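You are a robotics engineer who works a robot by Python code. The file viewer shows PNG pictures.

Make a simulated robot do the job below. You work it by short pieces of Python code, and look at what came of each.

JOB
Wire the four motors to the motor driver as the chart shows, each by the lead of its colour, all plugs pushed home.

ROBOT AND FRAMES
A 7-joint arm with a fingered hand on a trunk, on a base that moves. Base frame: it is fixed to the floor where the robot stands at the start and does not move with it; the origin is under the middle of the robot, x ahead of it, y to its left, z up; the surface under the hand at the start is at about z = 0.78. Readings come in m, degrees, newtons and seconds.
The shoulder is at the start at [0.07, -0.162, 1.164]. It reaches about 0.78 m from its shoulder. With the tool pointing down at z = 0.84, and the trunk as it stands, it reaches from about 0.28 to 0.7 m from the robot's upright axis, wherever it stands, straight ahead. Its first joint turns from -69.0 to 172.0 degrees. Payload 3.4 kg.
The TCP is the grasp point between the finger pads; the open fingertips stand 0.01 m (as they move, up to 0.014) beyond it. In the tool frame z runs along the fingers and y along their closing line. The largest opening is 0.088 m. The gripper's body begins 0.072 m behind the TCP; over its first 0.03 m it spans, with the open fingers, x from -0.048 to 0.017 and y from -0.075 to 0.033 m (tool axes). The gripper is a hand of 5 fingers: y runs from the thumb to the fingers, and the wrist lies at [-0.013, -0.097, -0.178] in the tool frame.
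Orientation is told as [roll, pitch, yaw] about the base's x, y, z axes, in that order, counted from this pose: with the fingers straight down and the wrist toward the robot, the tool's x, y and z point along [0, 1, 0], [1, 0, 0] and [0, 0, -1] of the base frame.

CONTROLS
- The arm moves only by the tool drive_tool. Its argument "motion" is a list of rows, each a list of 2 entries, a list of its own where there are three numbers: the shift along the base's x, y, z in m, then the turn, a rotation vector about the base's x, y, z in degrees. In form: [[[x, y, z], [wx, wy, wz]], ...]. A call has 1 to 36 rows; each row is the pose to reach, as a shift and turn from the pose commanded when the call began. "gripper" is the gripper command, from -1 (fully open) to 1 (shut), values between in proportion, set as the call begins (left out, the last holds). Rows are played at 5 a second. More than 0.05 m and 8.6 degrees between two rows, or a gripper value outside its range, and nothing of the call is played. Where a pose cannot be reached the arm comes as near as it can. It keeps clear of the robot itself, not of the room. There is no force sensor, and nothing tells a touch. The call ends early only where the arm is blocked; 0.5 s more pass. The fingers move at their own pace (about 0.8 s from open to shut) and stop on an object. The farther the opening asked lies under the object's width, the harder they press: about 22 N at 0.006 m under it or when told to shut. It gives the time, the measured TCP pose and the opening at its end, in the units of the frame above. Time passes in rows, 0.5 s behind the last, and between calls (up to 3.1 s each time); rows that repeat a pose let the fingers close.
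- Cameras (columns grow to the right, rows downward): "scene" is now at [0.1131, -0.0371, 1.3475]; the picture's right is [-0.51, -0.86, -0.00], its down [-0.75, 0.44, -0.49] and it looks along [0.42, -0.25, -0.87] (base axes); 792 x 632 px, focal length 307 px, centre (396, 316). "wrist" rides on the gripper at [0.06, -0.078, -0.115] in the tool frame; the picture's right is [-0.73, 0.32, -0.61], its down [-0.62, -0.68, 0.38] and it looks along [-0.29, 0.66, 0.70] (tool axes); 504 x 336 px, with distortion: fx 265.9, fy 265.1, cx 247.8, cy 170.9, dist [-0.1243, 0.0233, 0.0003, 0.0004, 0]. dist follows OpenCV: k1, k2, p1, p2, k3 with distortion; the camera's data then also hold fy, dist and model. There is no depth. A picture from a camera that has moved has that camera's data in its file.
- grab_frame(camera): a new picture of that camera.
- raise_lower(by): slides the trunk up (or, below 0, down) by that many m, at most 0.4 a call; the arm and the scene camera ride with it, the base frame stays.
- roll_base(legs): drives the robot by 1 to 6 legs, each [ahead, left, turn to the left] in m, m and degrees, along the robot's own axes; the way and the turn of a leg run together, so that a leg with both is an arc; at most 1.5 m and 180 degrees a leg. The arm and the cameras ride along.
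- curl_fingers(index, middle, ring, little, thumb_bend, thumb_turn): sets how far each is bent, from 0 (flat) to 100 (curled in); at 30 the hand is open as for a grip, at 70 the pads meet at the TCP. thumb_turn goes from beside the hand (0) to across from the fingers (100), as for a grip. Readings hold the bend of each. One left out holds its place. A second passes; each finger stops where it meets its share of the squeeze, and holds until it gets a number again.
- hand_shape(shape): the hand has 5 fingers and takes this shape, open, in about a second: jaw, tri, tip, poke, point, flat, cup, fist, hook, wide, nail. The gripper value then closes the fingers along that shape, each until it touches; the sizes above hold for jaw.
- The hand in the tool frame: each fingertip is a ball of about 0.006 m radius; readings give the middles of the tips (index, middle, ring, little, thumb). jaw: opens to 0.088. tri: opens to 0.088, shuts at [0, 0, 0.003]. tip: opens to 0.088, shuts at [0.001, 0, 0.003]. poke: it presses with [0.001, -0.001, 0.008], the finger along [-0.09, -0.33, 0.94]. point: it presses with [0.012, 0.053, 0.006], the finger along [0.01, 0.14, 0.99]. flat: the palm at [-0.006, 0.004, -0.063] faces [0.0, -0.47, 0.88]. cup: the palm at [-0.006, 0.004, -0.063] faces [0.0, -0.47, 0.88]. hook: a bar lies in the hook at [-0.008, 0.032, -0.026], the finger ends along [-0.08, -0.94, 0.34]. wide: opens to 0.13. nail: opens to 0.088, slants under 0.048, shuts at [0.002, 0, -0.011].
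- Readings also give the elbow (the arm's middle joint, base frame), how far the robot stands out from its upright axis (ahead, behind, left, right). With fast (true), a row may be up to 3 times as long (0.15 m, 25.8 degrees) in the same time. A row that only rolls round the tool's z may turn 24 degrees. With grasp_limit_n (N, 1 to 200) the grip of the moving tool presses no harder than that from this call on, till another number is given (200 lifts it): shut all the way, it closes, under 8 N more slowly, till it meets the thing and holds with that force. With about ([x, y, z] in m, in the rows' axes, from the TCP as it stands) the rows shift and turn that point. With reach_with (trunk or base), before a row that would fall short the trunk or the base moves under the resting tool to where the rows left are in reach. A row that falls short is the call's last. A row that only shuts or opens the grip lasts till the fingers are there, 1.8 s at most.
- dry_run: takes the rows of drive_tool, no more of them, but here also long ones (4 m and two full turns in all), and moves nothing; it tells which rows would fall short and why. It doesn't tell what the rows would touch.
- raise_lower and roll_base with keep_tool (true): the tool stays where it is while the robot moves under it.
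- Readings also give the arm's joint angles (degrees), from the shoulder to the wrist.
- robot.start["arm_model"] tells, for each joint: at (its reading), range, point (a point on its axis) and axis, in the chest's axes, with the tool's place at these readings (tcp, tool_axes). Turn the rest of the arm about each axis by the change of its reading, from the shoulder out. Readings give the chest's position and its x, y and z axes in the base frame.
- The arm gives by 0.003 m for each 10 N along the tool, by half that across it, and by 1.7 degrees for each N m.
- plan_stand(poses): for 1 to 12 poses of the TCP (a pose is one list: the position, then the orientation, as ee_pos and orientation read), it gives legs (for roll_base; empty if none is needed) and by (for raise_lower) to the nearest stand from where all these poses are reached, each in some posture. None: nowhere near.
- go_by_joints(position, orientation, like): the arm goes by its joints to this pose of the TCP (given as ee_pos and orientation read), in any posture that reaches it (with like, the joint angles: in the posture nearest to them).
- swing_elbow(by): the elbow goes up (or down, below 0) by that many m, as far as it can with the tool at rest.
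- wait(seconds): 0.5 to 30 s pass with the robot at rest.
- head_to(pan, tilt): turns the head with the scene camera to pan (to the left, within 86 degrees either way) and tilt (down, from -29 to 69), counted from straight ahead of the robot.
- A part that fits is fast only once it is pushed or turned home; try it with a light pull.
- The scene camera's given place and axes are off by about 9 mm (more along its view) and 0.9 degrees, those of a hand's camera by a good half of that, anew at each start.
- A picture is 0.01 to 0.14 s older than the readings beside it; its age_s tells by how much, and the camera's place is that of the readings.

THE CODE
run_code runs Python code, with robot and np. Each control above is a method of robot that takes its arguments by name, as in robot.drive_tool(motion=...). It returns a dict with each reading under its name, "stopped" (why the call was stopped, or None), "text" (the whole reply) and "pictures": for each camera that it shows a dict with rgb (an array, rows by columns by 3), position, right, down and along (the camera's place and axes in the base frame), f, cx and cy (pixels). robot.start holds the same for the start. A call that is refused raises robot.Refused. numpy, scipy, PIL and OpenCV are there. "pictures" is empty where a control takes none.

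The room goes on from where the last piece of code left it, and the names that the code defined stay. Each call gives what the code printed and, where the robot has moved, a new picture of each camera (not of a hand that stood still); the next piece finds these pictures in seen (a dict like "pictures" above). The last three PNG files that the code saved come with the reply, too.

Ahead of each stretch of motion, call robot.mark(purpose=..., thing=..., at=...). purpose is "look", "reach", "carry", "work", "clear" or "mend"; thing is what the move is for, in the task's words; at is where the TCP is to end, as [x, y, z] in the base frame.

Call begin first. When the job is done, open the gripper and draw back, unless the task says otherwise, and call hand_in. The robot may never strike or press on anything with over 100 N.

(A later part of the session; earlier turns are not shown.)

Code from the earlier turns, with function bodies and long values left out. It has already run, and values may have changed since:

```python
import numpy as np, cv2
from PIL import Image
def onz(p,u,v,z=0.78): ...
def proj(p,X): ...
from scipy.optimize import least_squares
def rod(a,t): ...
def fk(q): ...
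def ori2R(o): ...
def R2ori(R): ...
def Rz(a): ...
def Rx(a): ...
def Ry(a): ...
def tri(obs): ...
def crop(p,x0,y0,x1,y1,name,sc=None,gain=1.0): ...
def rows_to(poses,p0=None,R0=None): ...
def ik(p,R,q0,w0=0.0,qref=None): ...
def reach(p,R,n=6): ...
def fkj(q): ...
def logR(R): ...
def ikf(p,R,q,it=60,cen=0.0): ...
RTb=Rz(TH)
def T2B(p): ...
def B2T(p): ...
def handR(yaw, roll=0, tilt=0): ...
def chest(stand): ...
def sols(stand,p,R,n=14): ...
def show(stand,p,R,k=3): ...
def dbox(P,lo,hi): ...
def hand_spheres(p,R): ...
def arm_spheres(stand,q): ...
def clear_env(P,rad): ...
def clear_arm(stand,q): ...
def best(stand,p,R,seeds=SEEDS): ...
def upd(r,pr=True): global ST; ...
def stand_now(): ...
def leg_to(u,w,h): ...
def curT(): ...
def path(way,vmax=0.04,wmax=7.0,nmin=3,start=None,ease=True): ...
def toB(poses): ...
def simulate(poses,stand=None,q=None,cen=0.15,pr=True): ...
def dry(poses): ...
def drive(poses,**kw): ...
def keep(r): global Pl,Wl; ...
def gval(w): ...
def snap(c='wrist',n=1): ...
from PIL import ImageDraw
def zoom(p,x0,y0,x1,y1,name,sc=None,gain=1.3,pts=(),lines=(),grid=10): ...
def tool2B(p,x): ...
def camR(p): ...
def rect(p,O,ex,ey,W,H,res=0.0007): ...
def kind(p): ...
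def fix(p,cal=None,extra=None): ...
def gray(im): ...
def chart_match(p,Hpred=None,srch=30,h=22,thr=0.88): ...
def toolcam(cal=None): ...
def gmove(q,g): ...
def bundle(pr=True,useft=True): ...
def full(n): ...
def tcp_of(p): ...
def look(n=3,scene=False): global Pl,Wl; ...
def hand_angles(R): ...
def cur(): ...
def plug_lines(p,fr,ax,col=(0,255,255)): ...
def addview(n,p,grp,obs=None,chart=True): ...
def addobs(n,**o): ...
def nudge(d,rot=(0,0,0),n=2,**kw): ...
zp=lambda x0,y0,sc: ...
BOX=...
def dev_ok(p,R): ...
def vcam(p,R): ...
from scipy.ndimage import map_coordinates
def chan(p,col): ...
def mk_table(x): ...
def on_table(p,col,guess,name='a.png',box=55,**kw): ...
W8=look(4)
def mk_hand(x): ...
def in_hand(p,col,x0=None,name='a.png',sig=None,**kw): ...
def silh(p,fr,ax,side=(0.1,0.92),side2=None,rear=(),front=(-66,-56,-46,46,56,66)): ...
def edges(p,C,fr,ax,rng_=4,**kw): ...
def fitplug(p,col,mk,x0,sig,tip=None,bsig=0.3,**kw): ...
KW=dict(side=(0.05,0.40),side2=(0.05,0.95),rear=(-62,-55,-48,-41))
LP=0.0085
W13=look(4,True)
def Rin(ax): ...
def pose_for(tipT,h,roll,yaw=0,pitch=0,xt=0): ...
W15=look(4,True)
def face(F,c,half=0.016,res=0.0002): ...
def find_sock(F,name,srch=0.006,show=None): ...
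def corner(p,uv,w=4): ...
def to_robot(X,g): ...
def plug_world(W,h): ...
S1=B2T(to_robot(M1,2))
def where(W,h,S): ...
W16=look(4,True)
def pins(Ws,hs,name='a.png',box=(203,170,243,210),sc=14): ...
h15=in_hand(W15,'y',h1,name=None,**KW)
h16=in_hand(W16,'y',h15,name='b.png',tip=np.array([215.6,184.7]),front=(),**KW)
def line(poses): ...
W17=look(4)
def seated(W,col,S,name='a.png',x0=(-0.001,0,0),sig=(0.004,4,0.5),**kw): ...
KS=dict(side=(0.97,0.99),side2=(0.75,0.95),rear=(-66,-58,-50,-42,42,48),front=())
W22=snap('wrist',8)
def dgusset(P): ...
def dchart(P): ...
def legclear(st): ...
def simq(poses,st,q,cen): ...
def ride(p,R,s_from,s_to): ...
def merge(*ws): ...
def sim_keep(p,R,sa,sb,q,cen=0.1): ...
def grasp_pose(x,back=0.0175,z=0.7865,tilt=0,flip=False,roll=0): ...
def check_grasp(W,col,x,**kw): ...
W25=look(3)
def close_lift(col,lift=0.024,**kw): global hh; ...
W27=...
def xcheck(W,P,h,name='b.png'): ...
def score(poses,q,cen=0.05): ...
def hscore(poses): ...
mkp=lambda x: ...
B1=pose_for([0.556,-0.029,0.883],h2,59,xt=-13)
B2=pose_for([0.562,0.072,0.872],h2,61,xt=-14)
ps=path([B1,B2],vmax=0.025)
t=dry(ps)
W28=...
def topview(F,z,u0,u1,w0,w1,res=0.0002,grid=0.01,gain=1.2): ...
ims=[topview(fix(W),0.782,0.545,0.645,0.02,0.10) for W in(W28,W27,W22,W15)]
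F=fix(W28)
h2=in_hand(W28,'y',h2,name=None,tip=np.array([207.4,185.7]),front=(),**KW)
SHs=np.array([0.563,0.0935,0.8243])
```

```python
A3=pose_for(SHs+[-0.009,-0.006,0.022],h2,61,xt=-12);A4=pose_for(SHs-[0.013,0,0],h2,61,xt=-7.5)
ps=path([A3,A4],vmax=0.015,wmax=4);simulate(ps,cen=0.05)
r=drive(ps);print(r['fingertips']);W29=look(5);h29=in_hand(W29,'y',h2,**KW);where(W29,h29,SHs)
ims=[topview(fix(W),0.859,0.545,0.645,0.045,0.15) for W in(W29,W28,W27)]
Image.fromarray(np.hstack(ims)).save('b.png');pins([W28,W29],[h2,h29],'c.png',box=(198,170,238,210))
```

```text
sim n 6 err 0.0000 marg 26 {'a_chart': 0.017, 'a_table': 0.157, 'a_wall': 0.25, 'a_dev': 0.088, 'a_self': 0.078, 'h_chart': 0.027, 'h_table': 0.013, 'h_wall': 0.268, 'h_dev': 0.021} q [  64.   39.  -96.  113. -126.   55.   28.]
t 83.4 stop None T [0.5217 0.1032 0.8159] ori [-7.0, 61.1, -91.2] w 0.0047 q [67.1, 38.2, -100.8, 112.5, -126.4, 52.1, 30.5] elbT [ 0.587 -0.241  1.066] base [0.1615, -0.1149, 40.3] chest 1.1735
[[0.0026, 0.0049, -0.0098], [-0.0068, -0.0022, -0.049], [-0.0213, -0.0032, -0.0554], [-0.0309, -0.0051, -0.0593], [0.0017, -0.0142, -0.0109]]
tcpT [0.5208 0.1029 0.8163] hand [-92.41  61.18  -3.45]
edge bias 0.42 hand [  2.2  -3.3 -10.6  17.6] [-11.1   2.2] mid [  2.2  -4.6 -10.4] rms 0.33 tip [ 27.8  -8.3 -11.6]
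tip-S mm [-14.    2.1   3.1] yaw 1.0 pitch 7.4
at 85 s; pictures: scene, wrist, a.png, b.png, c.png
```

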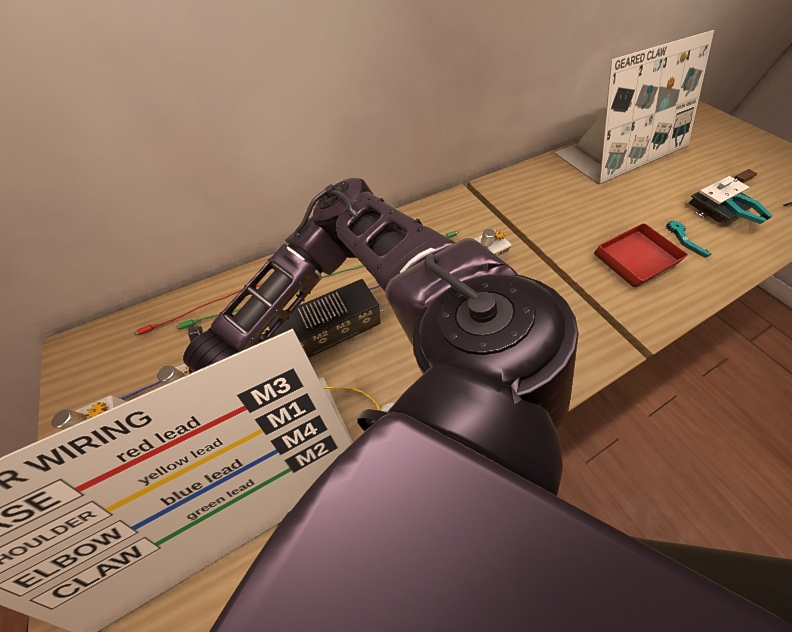

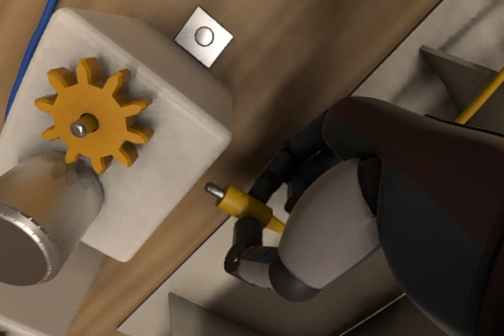

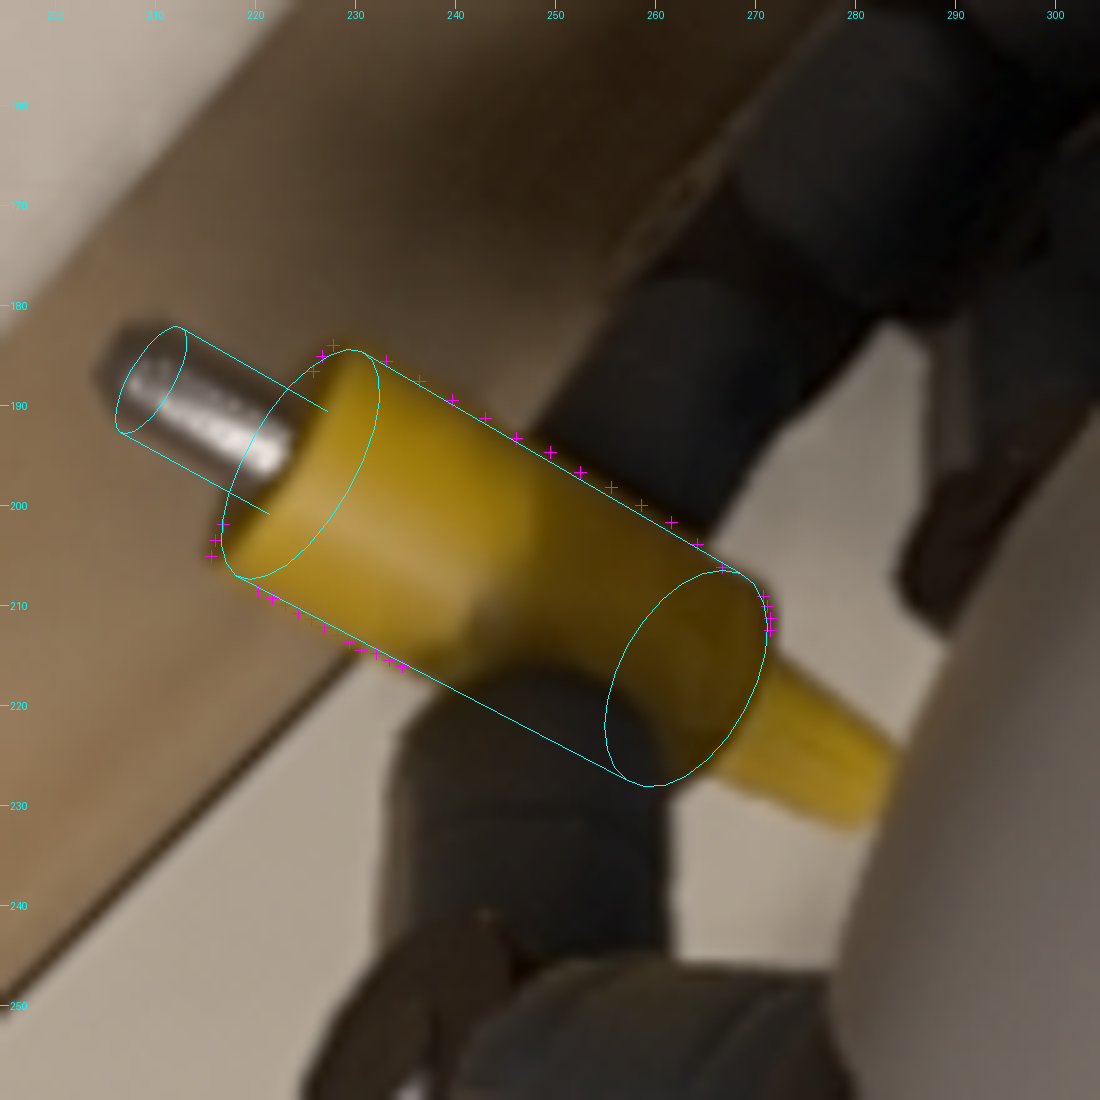

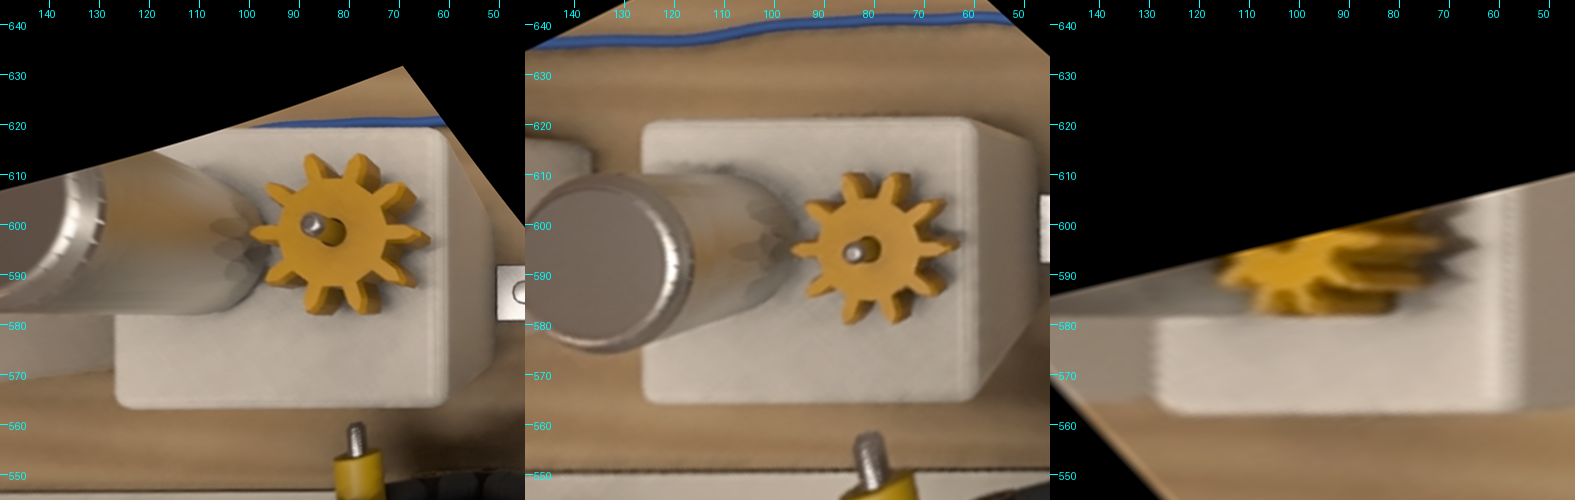

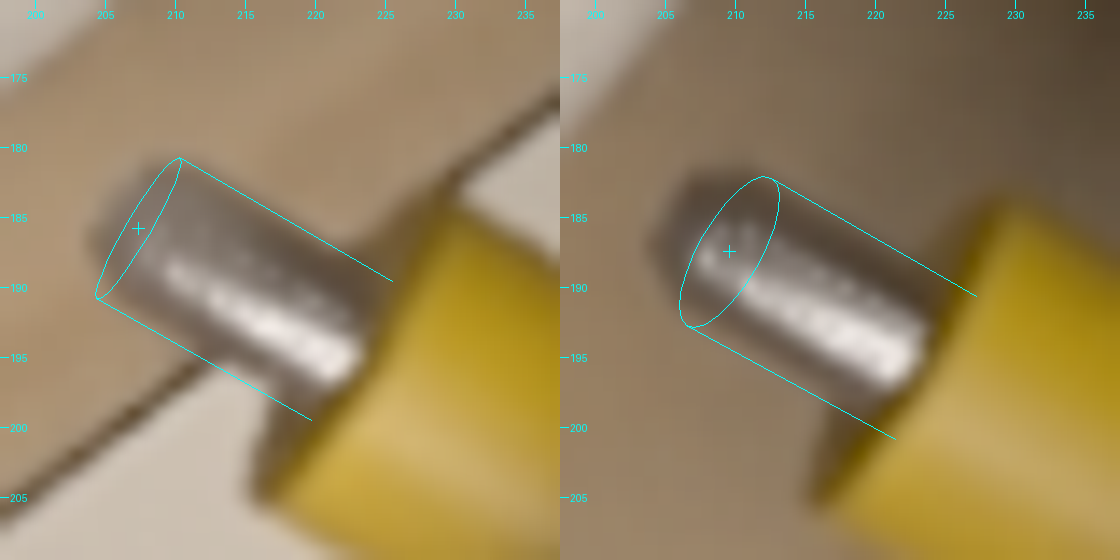

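```python
def alpha(h):
    fr,ax=mk_hand(h);v=toolcam()['position']-fr;return np.degrees(np.arcsin(v@ax/np.linalg.norm(v)))
def strip(W,h,sc=26,lab=''):
    tc=toolcam();fr,ax=mk_hand(h);v=fr-tc['position'];v/=np.linalg.norm(v);n=np.cross(ax,v);n/=np.linalg.norm(n);a=np.cross(v,n);a*=np.sign(a@ax)
    s_,t_=np.meshgrid(np.arange(-0.005,0.012,0.001/sc),np.arange(-0.008,0.008,0.001/sc));uv=proj(tc,fr+s_[...,None]*a+t_[...,None]*n).astype(np.float32)
    im=cv2.remap(W['rgb'],uv[...,0],uv[...,1],cv2.INTER_CUBIC);im=(255*(im/255.)**(1/1.5)).astype(np.uint8);I=Image.fromarray(im);D=ImageDraw.Draw(I)
    al=np.radians(alpha(h));t=np.linspace(0,2*np.pi,60);D.line([((0.005+0.0058*np.sin(al)*np.cos(x))*1000*sc,(0.008+0.0058*np.sin(x))*1000*sc) for x in t],fill=(0,255,255))
    D.text((5,5),lab+' a=%.1f'%alpha(h),fill=(255,255,255));return np.array(I)
def h_table(W,x):
    p,R=tcp_of(W);fr,ax=mk_table(x);f_=R.T@(fr-p);a=R.T@ax;t=(0.002-f_[0])/a[0]
    return np.r_[f_+t*a,-t,np.degrees(np.arctan2(a[1],a[0])),np.degrees(np.arcsin(-a[2]))]
h29=in_hand(W29,'y',h2,name=None,tip=np.array([207.3,186.1]),front=(),**KW);where(W29,h29,SHs)
h27=in_hand(W27,'y',h2,name=None,tip=np.array([208.2,183.2]),front=(),**KW)
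L=[strip(W8,h_table(W8,[0.2573,0.0014,101]),lab='W8'),strip(W25,h_table(W25,[0.3005,-0.6643,-90.6]),lab='W25'),strip(W16,h16,lab='W16'),strip(W27,h27,lab='W27'),strip(W28,h2,lab='W28'),strip(W29,h29,lab='W29')]
Image.fromarray(np.vstack([np.hstack(L[:3]),np.hstack(L[3:])])).save('a.png')
```

```text
edge bias 0.49 hand [  2.2  -3.6 -11.   18.1] [-7.6 -2.9] mid [  2.2  -4.6 -10.4] rms 0.24 tip [28.5 -7.1 -9.6]
tip-S mm [-13.3   3.2   1.1] yaw 3.8 pitch 1.8
edge bias 0.35 hand [  2.7  -4.1 -10.6  17.4] [-1.2 -5.3] mid [  2.7  -4.5 -10.4] rms 0.28 tip [28.4 -4.6 -8.2]
at 85 s; pictures: a.png
```

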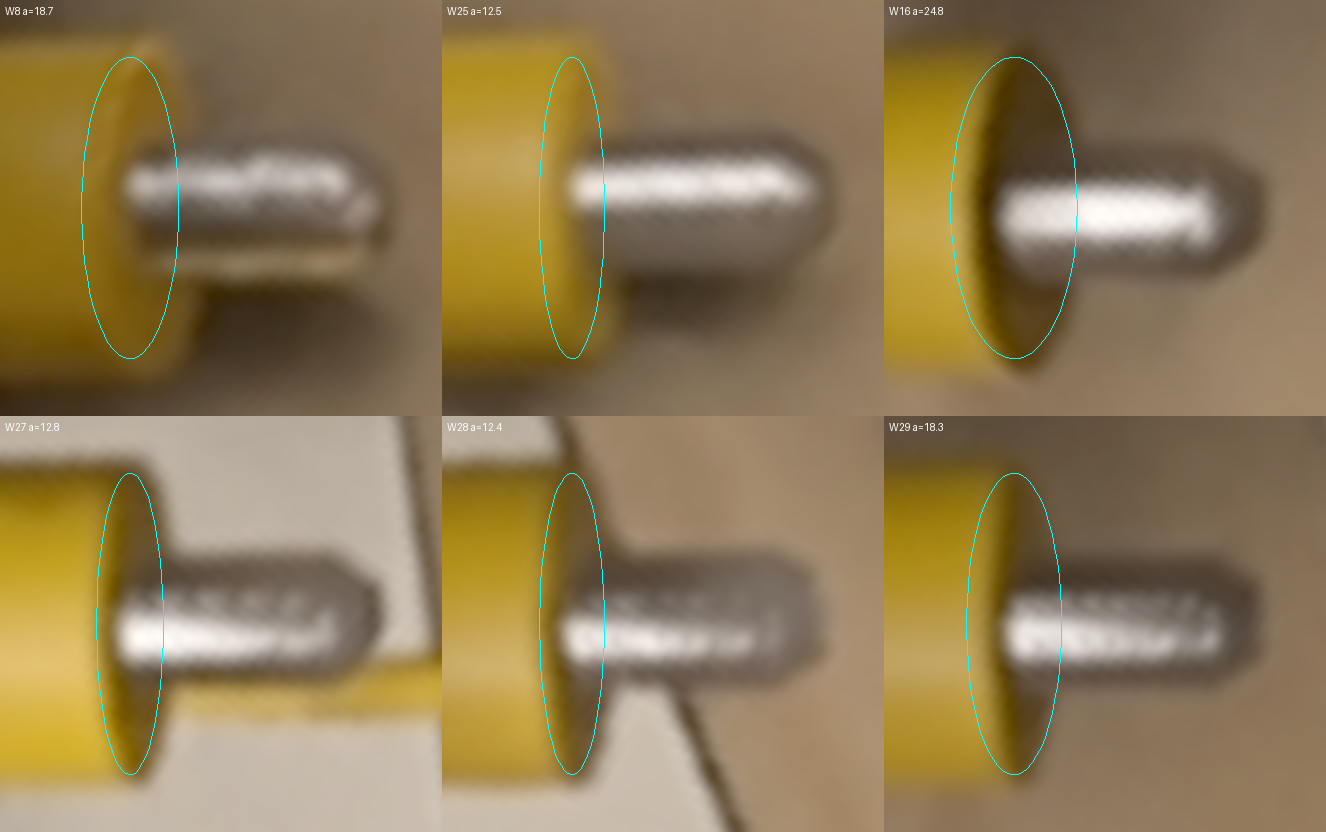

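```python
def rim_alpha(W,h,col='y'):
    tc=toolcam();fr,ax=mk_hand(h);v=fr-tc['position'];v/=np.linalg.norm(v);n=np.cross(ax,v);n/=np.linalg.norm(n);a=np.cross(v,n);a*=np.sign(a@ax)
    im=W['rgb'].astype(float);C={'y':im[...,0]+im[...,1],'r':im[...,0]*2,'g':im[...,1]*2,'b':im[...,2]*2}[col]
    s_=np.arange(-0.0045,0.0015,0.0001);T=np.r_[np.linspace(-0.0052,-0.002,9),np.linspace(0.002,0.0052,9)];E=[]
    for t in T:
        uv=proj(tc,fr+s_[:,None]*a+t*n);pr=map_coordinates(C,[uv[:,1],uv[:,0]],order=3);g=-np.gradient(pr);i=g.argmax();w=np.clip(g-0.4*g[i],0,None)*(np.abs(s_-s_[i])<0.001);E.append((w*s_).sum()/w.sum())
    A=np.c_[np.ones(len(T)),-np.sqrt(0.0061**2-T**2),T];c=np.linalg.lstsq(A,np.array(E),rcond=None)[0]
    return np.degrees(np.arcsin(np.clip(c[1],-1,1))),np.std(A@c-E)*1000
for n,W,h in[('13',W13,h15),('15',W15,h15),('16',W16,h16),('27',W27,h27),('28',W28,h2),('29',W29,h29)]:print(n,np.round(rim_alpha(W,h),2),round(alpha(h),1))
def in_hand2(W,col,h,tip,al,name='a.png',sal=1.5,**kw):
    ft=np.array(W['st']['fingertips']);mid=(ft[0]+ft[4])/2;x0=np.r_[mid+[0,0.0005,-0.0002],h[3:]];tc=toolcam();tc['rgb']=W['rgb'];kw=dict(KW,front=(),**kw)
    C=chan(W,col);x=np.r_[h,0.35];x0=np.r_[x0,0.35];sig=np.array([0.0002,0.0007,0.0006,0.004,10,10,0.3])
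    for rg in(5,4,3.5,3,3):
        E,d,ok=edges(tc,C,*mk_hand(x[:-1]),rng_=rg,**kw)
        def res(y):
            fr,ax=mk_hand(y[:-1]);o=[((((proj(tc,silh(tc,fr,ax,**kw)[0])-E)*d).sum(1)+y[-1])/0.7)[ok],(y-x0)/sig]
            if tip is not None:o.append((proj(tc,fr+LP*ax)-np.array(tip))/0.3)
            if al is not None:o.append([(alpha(y[:-1])-al)/sal])
            return np.concatenate(o)
        x=least_squares(res,x,x_scale=sig).x
    x=x[:-1];print('hand',(x[:4]*1000).round(1),x[4:].round(1),'alpha %.1f'%alpha(x),'tip',((mk_hand(x)[0]+LP*mk_hand(x)[1])*1000).round(1))
    if name:zoom(W,195,150,305,260,name,lines=plug_lines(tc,*mk_hand(x)),pts=[(*e,(255,0,255)) for e in E[ok]])
    return x
h29=in_hand2(W29,'y',h29,(207.3,186.1),13.5,sal=0.7);where(W29,h29,SHs)
```

```text
13 [19.65  0.07] 23.5
15 [13.83  0.33] 23.5
16 [16.08  0.03] 24.8
27 [8.4  0.06] 12.8
28 [6.62 0.04] 12.4
29 [8.6  0.02] 18.3
hand [  2.2  -3.5 -10.6  17.6] [-4.9 -6.8] alpha 13.7 tip [28.  -5.7 -7.5]
tip-S mm [-13.9   4.4  -1.1] yaw 5.9 pitch -2.4
at 85 s; pictures: a.png
```

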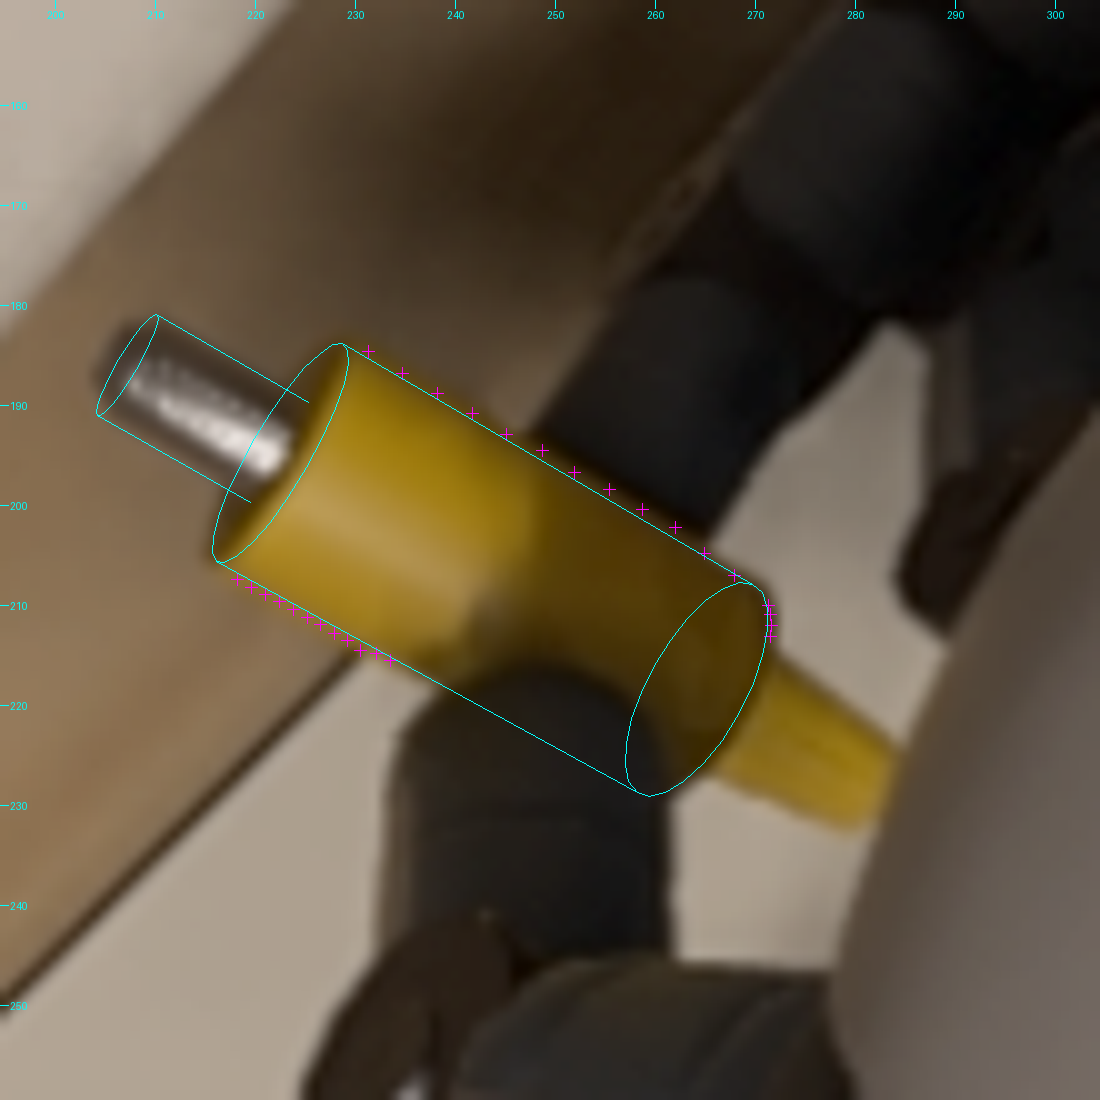

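```python
SHs=np.array([0.5632,0.0938,0.8243])
def pose_tip(tipT,h,roll,xt=0,yaw=0,pitch=0):
    fr,ax=mk_hand(h);R=Rz(yaw)@Ry(-pitch)@handR(-90,roll,0)@Rin(ax).T@Ry(xt)
    return np.array(tipT)-R@(fr+LP*ax),R
robot.mark(purpose="work",thing="push the yellow plug into SHOULDER",at=list(map(float,T2B(pose_for(SHs+[LP,0,0],h29,61,xt=-3)[0]))))
ps=[pose_tip(SHs+[d,e,0],h29,61,xt=x_) for d,e,x_ in[(-0.009,0.0015,-6),(-0.005,0,-4.5),(-0.004,0,-4.5)]];simulate(ps,cen=0.05)
r=drive(ps);W30=look(3);where(W30,h29,SHs)
tc=toolcam();zoom(W30,195,150,305,260,'a.png',lines=plug_lines(tc,*mk_hand(h29)),gain=1.6)
```

```text
sim n 3 err 0.0000 marg 27 {'a_chart': 0.02, 'a_table': 0.159, 'a_wall': 0.258, 'a_dev': 0.087, 'a_self': 0.079, 'h_chart': 0.029, 'h_table': 0.014, 'h_wall': 0.287, 'h_dev': 0.021} q [  65.   39.  -98.  112. -127.   54.   30.]
t 85.9 stop None T [0.534  0.0998 0.8181] ori [-6.7, 61.0, -92.8] w 0.0047 q [67.3, 39.1, -100.3, 111.8, -125.8, 52.0, 30.4] elbT [ 0.587 -0.248  1.067] base [0.1615, -0.1149, 40.3] chest 1.1735
tcpT [0.5324 0.099  0.8169] hand [-94.05  61.19  -3.24]
tip-S mm [-2.7 -0.6 -0.3] yaw 4.3 pitch -2.2
at 86 s; pictures: scene, wrist, a.png
```

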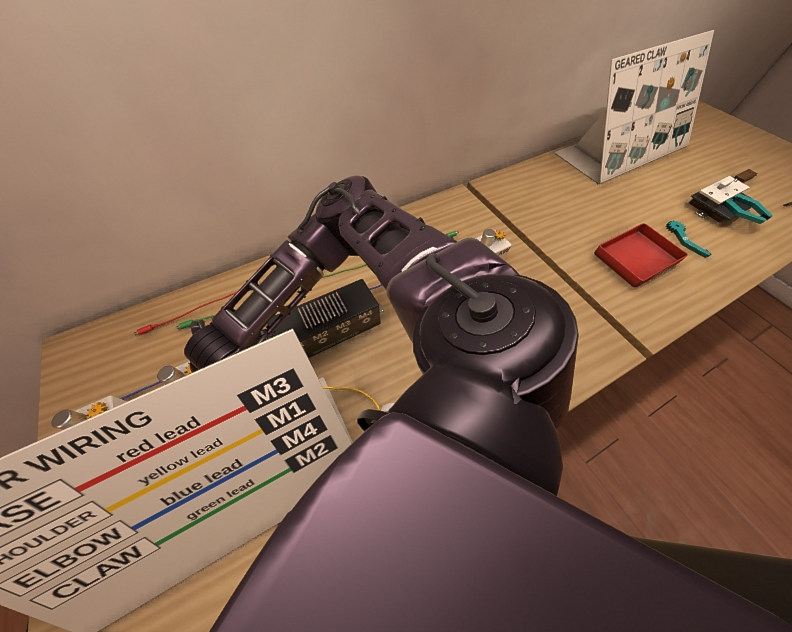

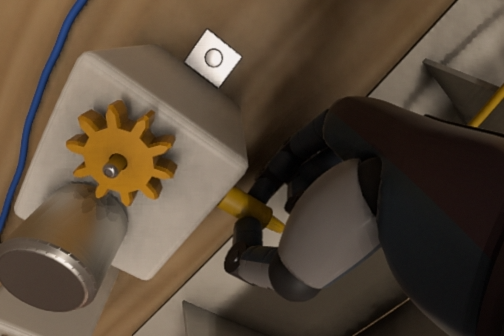

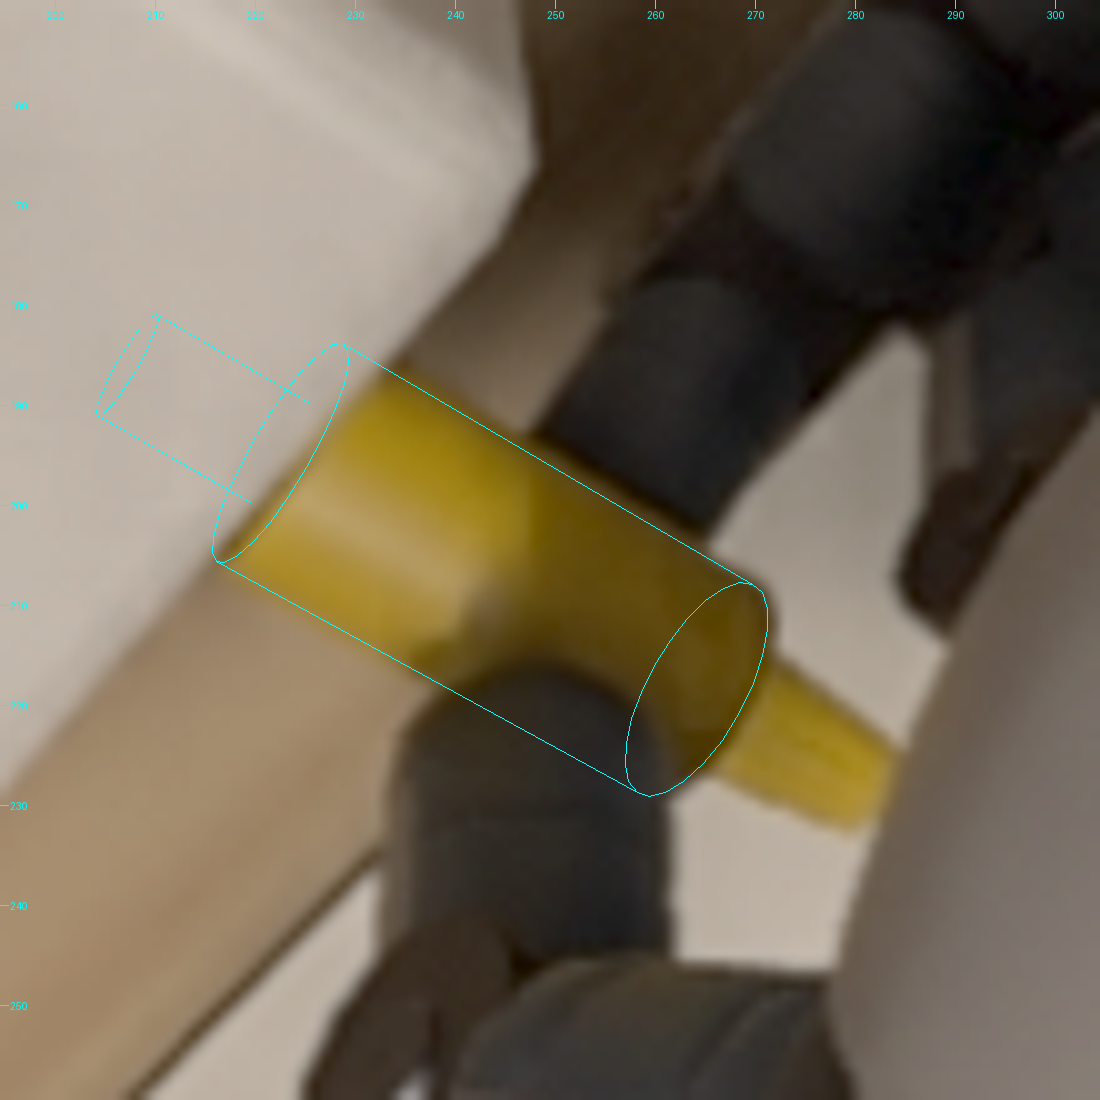

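```python
ps=[pose_tip(SHs+[0.000,0,0],h29,61,xt=-4.5),pose_tip(SHs+[0.0025,0,0],h29,61,xt=-4),pose_tip(SHs+[0.005,0.0006,0],h29,61,xt=-3)]
r=drive(ps);print(r['fingertips']);W31=look(3);where(W31,h29,SHs)
seated(W31,'y',SHs,name=None,x0=(-0.004,0,0),**KS)
tc=toolcam();zoom(W31,195,150,305,260,'a.png',lines=plug_lines(tc,*mk_hand(h29)),gain=1.6)
```

```text
t 86.8 stop None T [0.5386 0.103  0.8164] ori [-5.3, 60.6, -93.2] w 0.0048 q [67.2, 38.5, -99.8, 111.1, -126.6, 53.1, 32.1] elbT [ 0.586 -0.246  1.069] base [0.1615, -0.1149, 40.3] chest 1.1738
[[0.0023, 0.0059, -0.0096], [-0.0068, -0.0022, -0.049], [-0.0213, -0.0032, -0.0554], [-0.0309, -0.0051, -0.0593], [0.0, -0.0139, -0.0122]]
tcpT [0.5378 0.1018 0.8162] hand [-95.78  60.75  -2.59]
tip-S mm [ 2.4  1.4 -0.7] yaw 2.5 pitch -1.6
edge bias -0.86 gap mm 7.1 yaw 2.6 pitch 0.1 rms 0.57
at 87 s; pictures: scene, wrist, a.png
```

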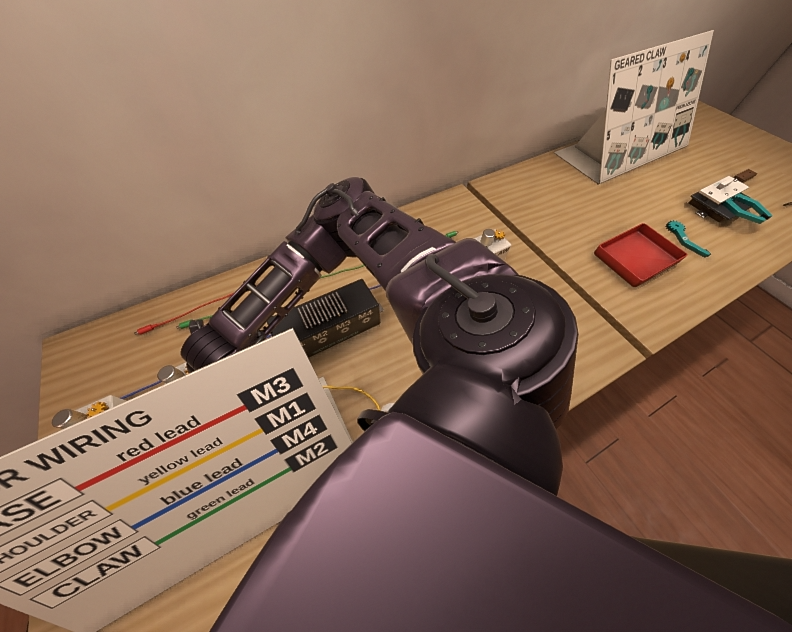

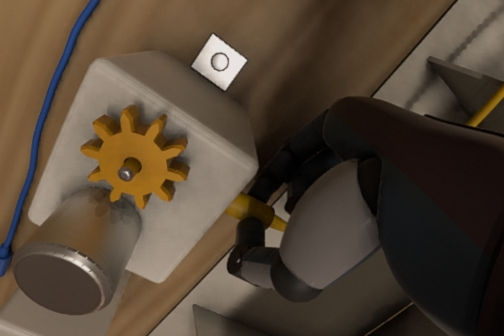

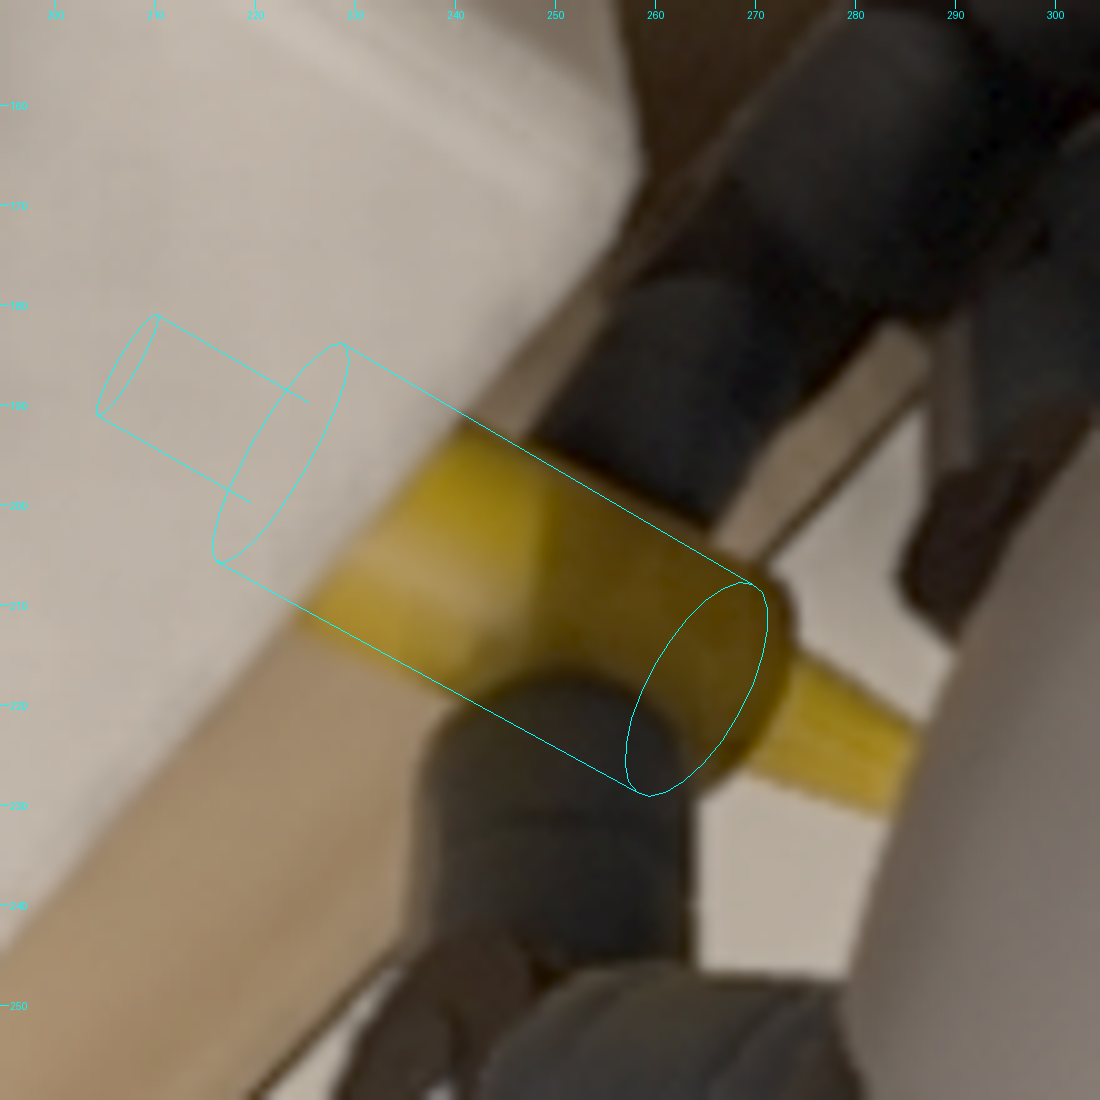

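```python
h31=in_hand2(W31,'y',h29,None,13.5,sal=2,side=(0.2,0.45),side2=(0.35,0.95));where(W31,h31,SHs)
h17=in_hand2(W17,'y',h16,None,24,sal=2,side=(0.36,0.42),side2=(0.5,0.95),name=None);where(W17,h17,S1)
ims=[topview(fix(W),0.8243,0.515,0.60,0.06,0.125,res=0.000125,grid=0.005,gain=1.5) for W in(W29,W30,W31)]
Image.fromarray(np.hstack(ims)).save('b.png')
ims=[topview(fix(W),0.859,0.545,0.645,0.045,0.15) for W in(W29,W30,W31)]
Image.fromarray(np.hstack(ims)).save('c.png')
```

```text
hand [  1.2  -3.4 -11.2  18. ] [-7.5 -8.6] alpha 13.8 tip [27.2 -6.8 -7.3]
tip-S mm [1.7 2.3 0.2] yaw 5.3 pitch -0.3
hand [  1.6  -3.9 -10.9  15.4] [-5.9  3.3] alpha 24.2 tip [ 25.3  -6.4 -12.3]
tip-S mm [ 1.7 -0.8 -0.8] yaw 1.0 pitch 0.9
at 87 s; pictures: a.png, b.png, c.png
```

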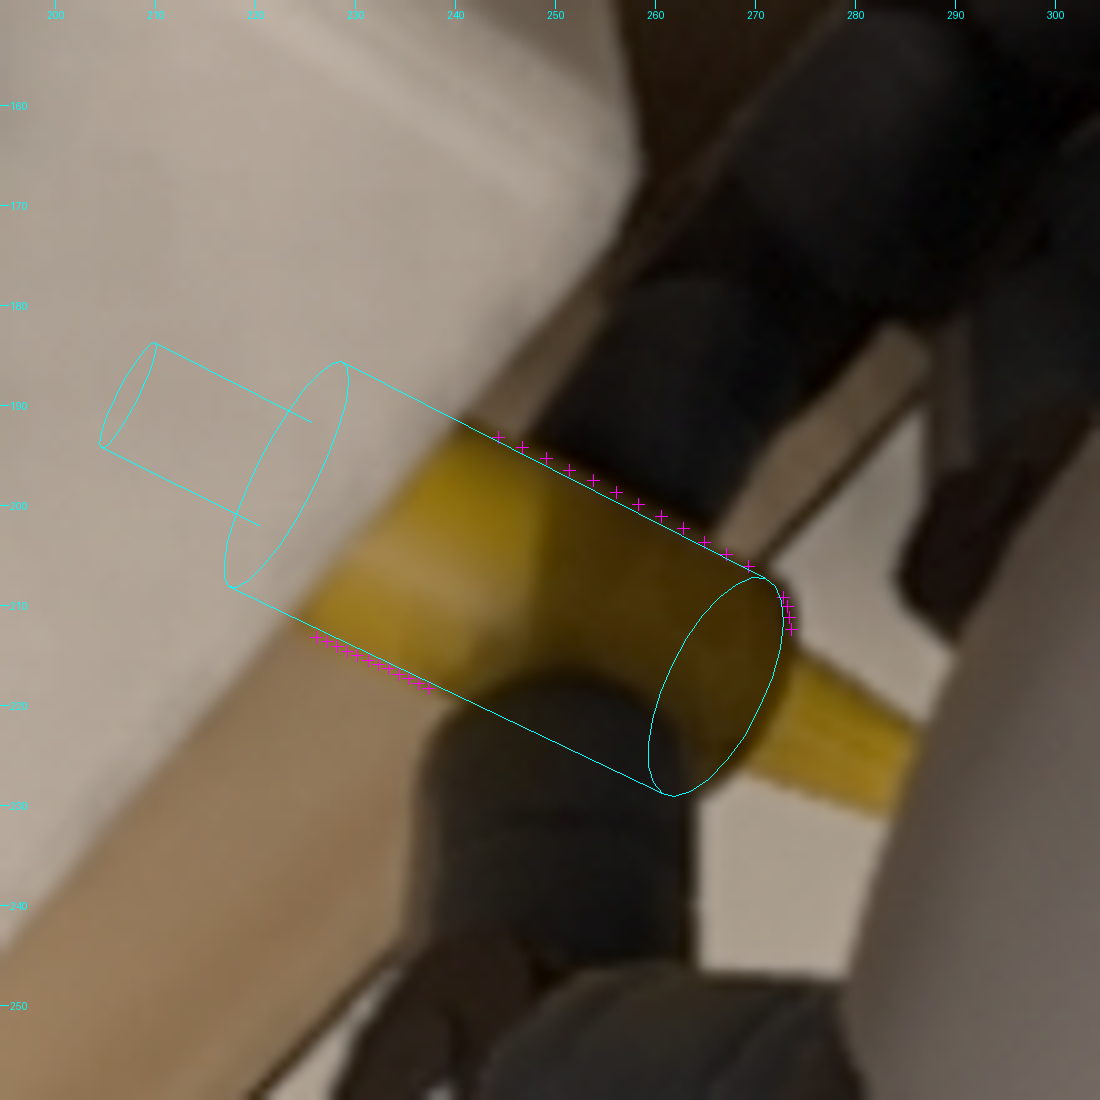

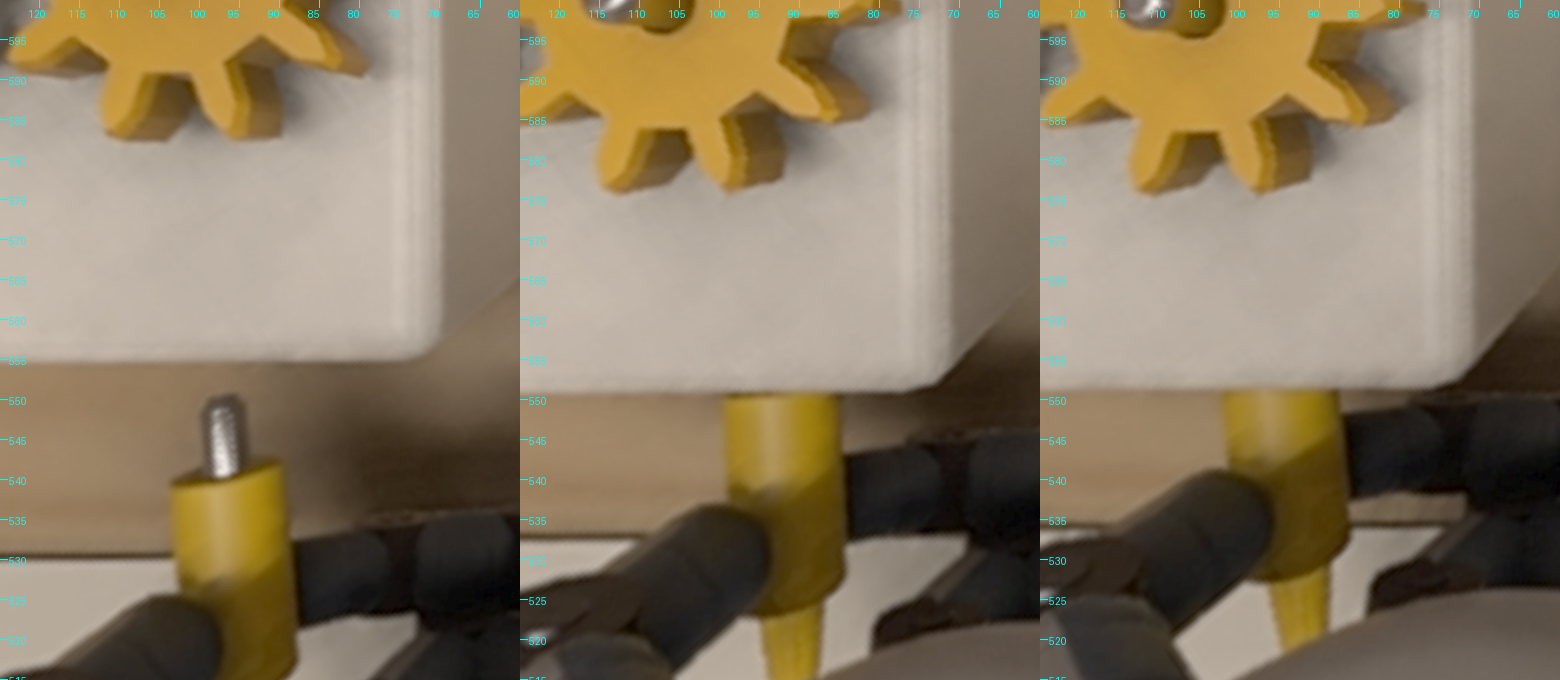

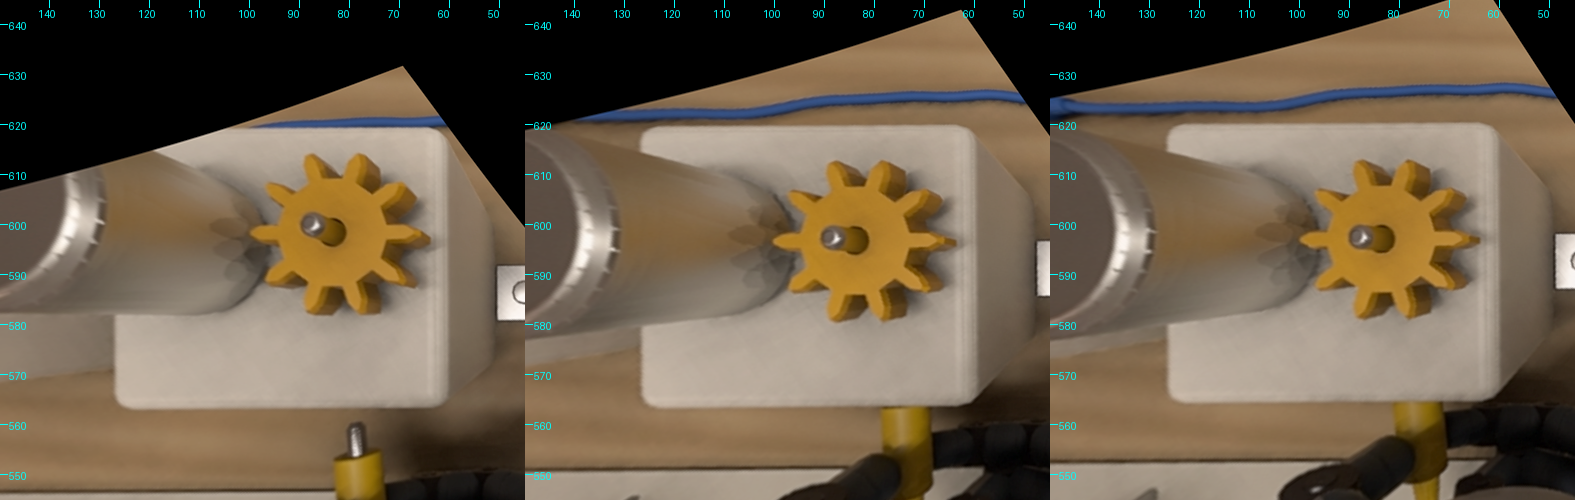

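```python
r=nudge([0.004,-0.001,0],n=2);print(r['fingertips']);W32=look(3);where(W32,h29,SHs)
def tops(Ws,S,name='b.png'):
    ims=[topview(fix(W),S[2],S[0]-0.05,S[0]+0.02,S[1]-0.028,S[1]+0.028,res=0.000125,grid=0.005,gain=1.6) for W in Ws]
    Image.fromarray(np.hstack(ims)).save(name)
h32=in_hand2(W32,'y',h31,None,13.5,sal=2,side=(0.3,0.42),side2=(0.45,0.95));where(W32,h32,SHs);tops([W30,W31,W32],SHs)
```

```text
t 87.4 stop None T [0.5394 0.1006 0.8183] ori [-5.3, 60.6, -93.2] w 0.0048 q [67.2, 38.8, -99.8, 110.9, -126.2, 52.8, 31.4] elbT [ 0.585 -0.246  1.069] base [0.1614, -0.1149, 40.3] chest 1.1749
[[0.0023, 0.0059, -0.0096], [-0.0068, -0.0022, -0.049], [-0.0213, -0.0032, -0.0554], [-0.0309, -0.0051, -0.0593], [0.0, -0.0128, -0.0125]]
tcpT [0.5395 0.1003 0.8163] hand [-95.72  60.75  -2.69]
tip-S mm [ 4.1 -0.1 -0.6] yaw 2.6 pitch -1.7
hand [  1.1  -3.5 -11.1  16.9] [ -9.4 -10.2] alpha 13.8 tip [25.8 -7.6 -6.6]
tip-S mm [2.2 1.9 0.6] yaw 7.8 pitch 0.4
at 87 s; pictures: scene, wrist, a.png, b.png
```

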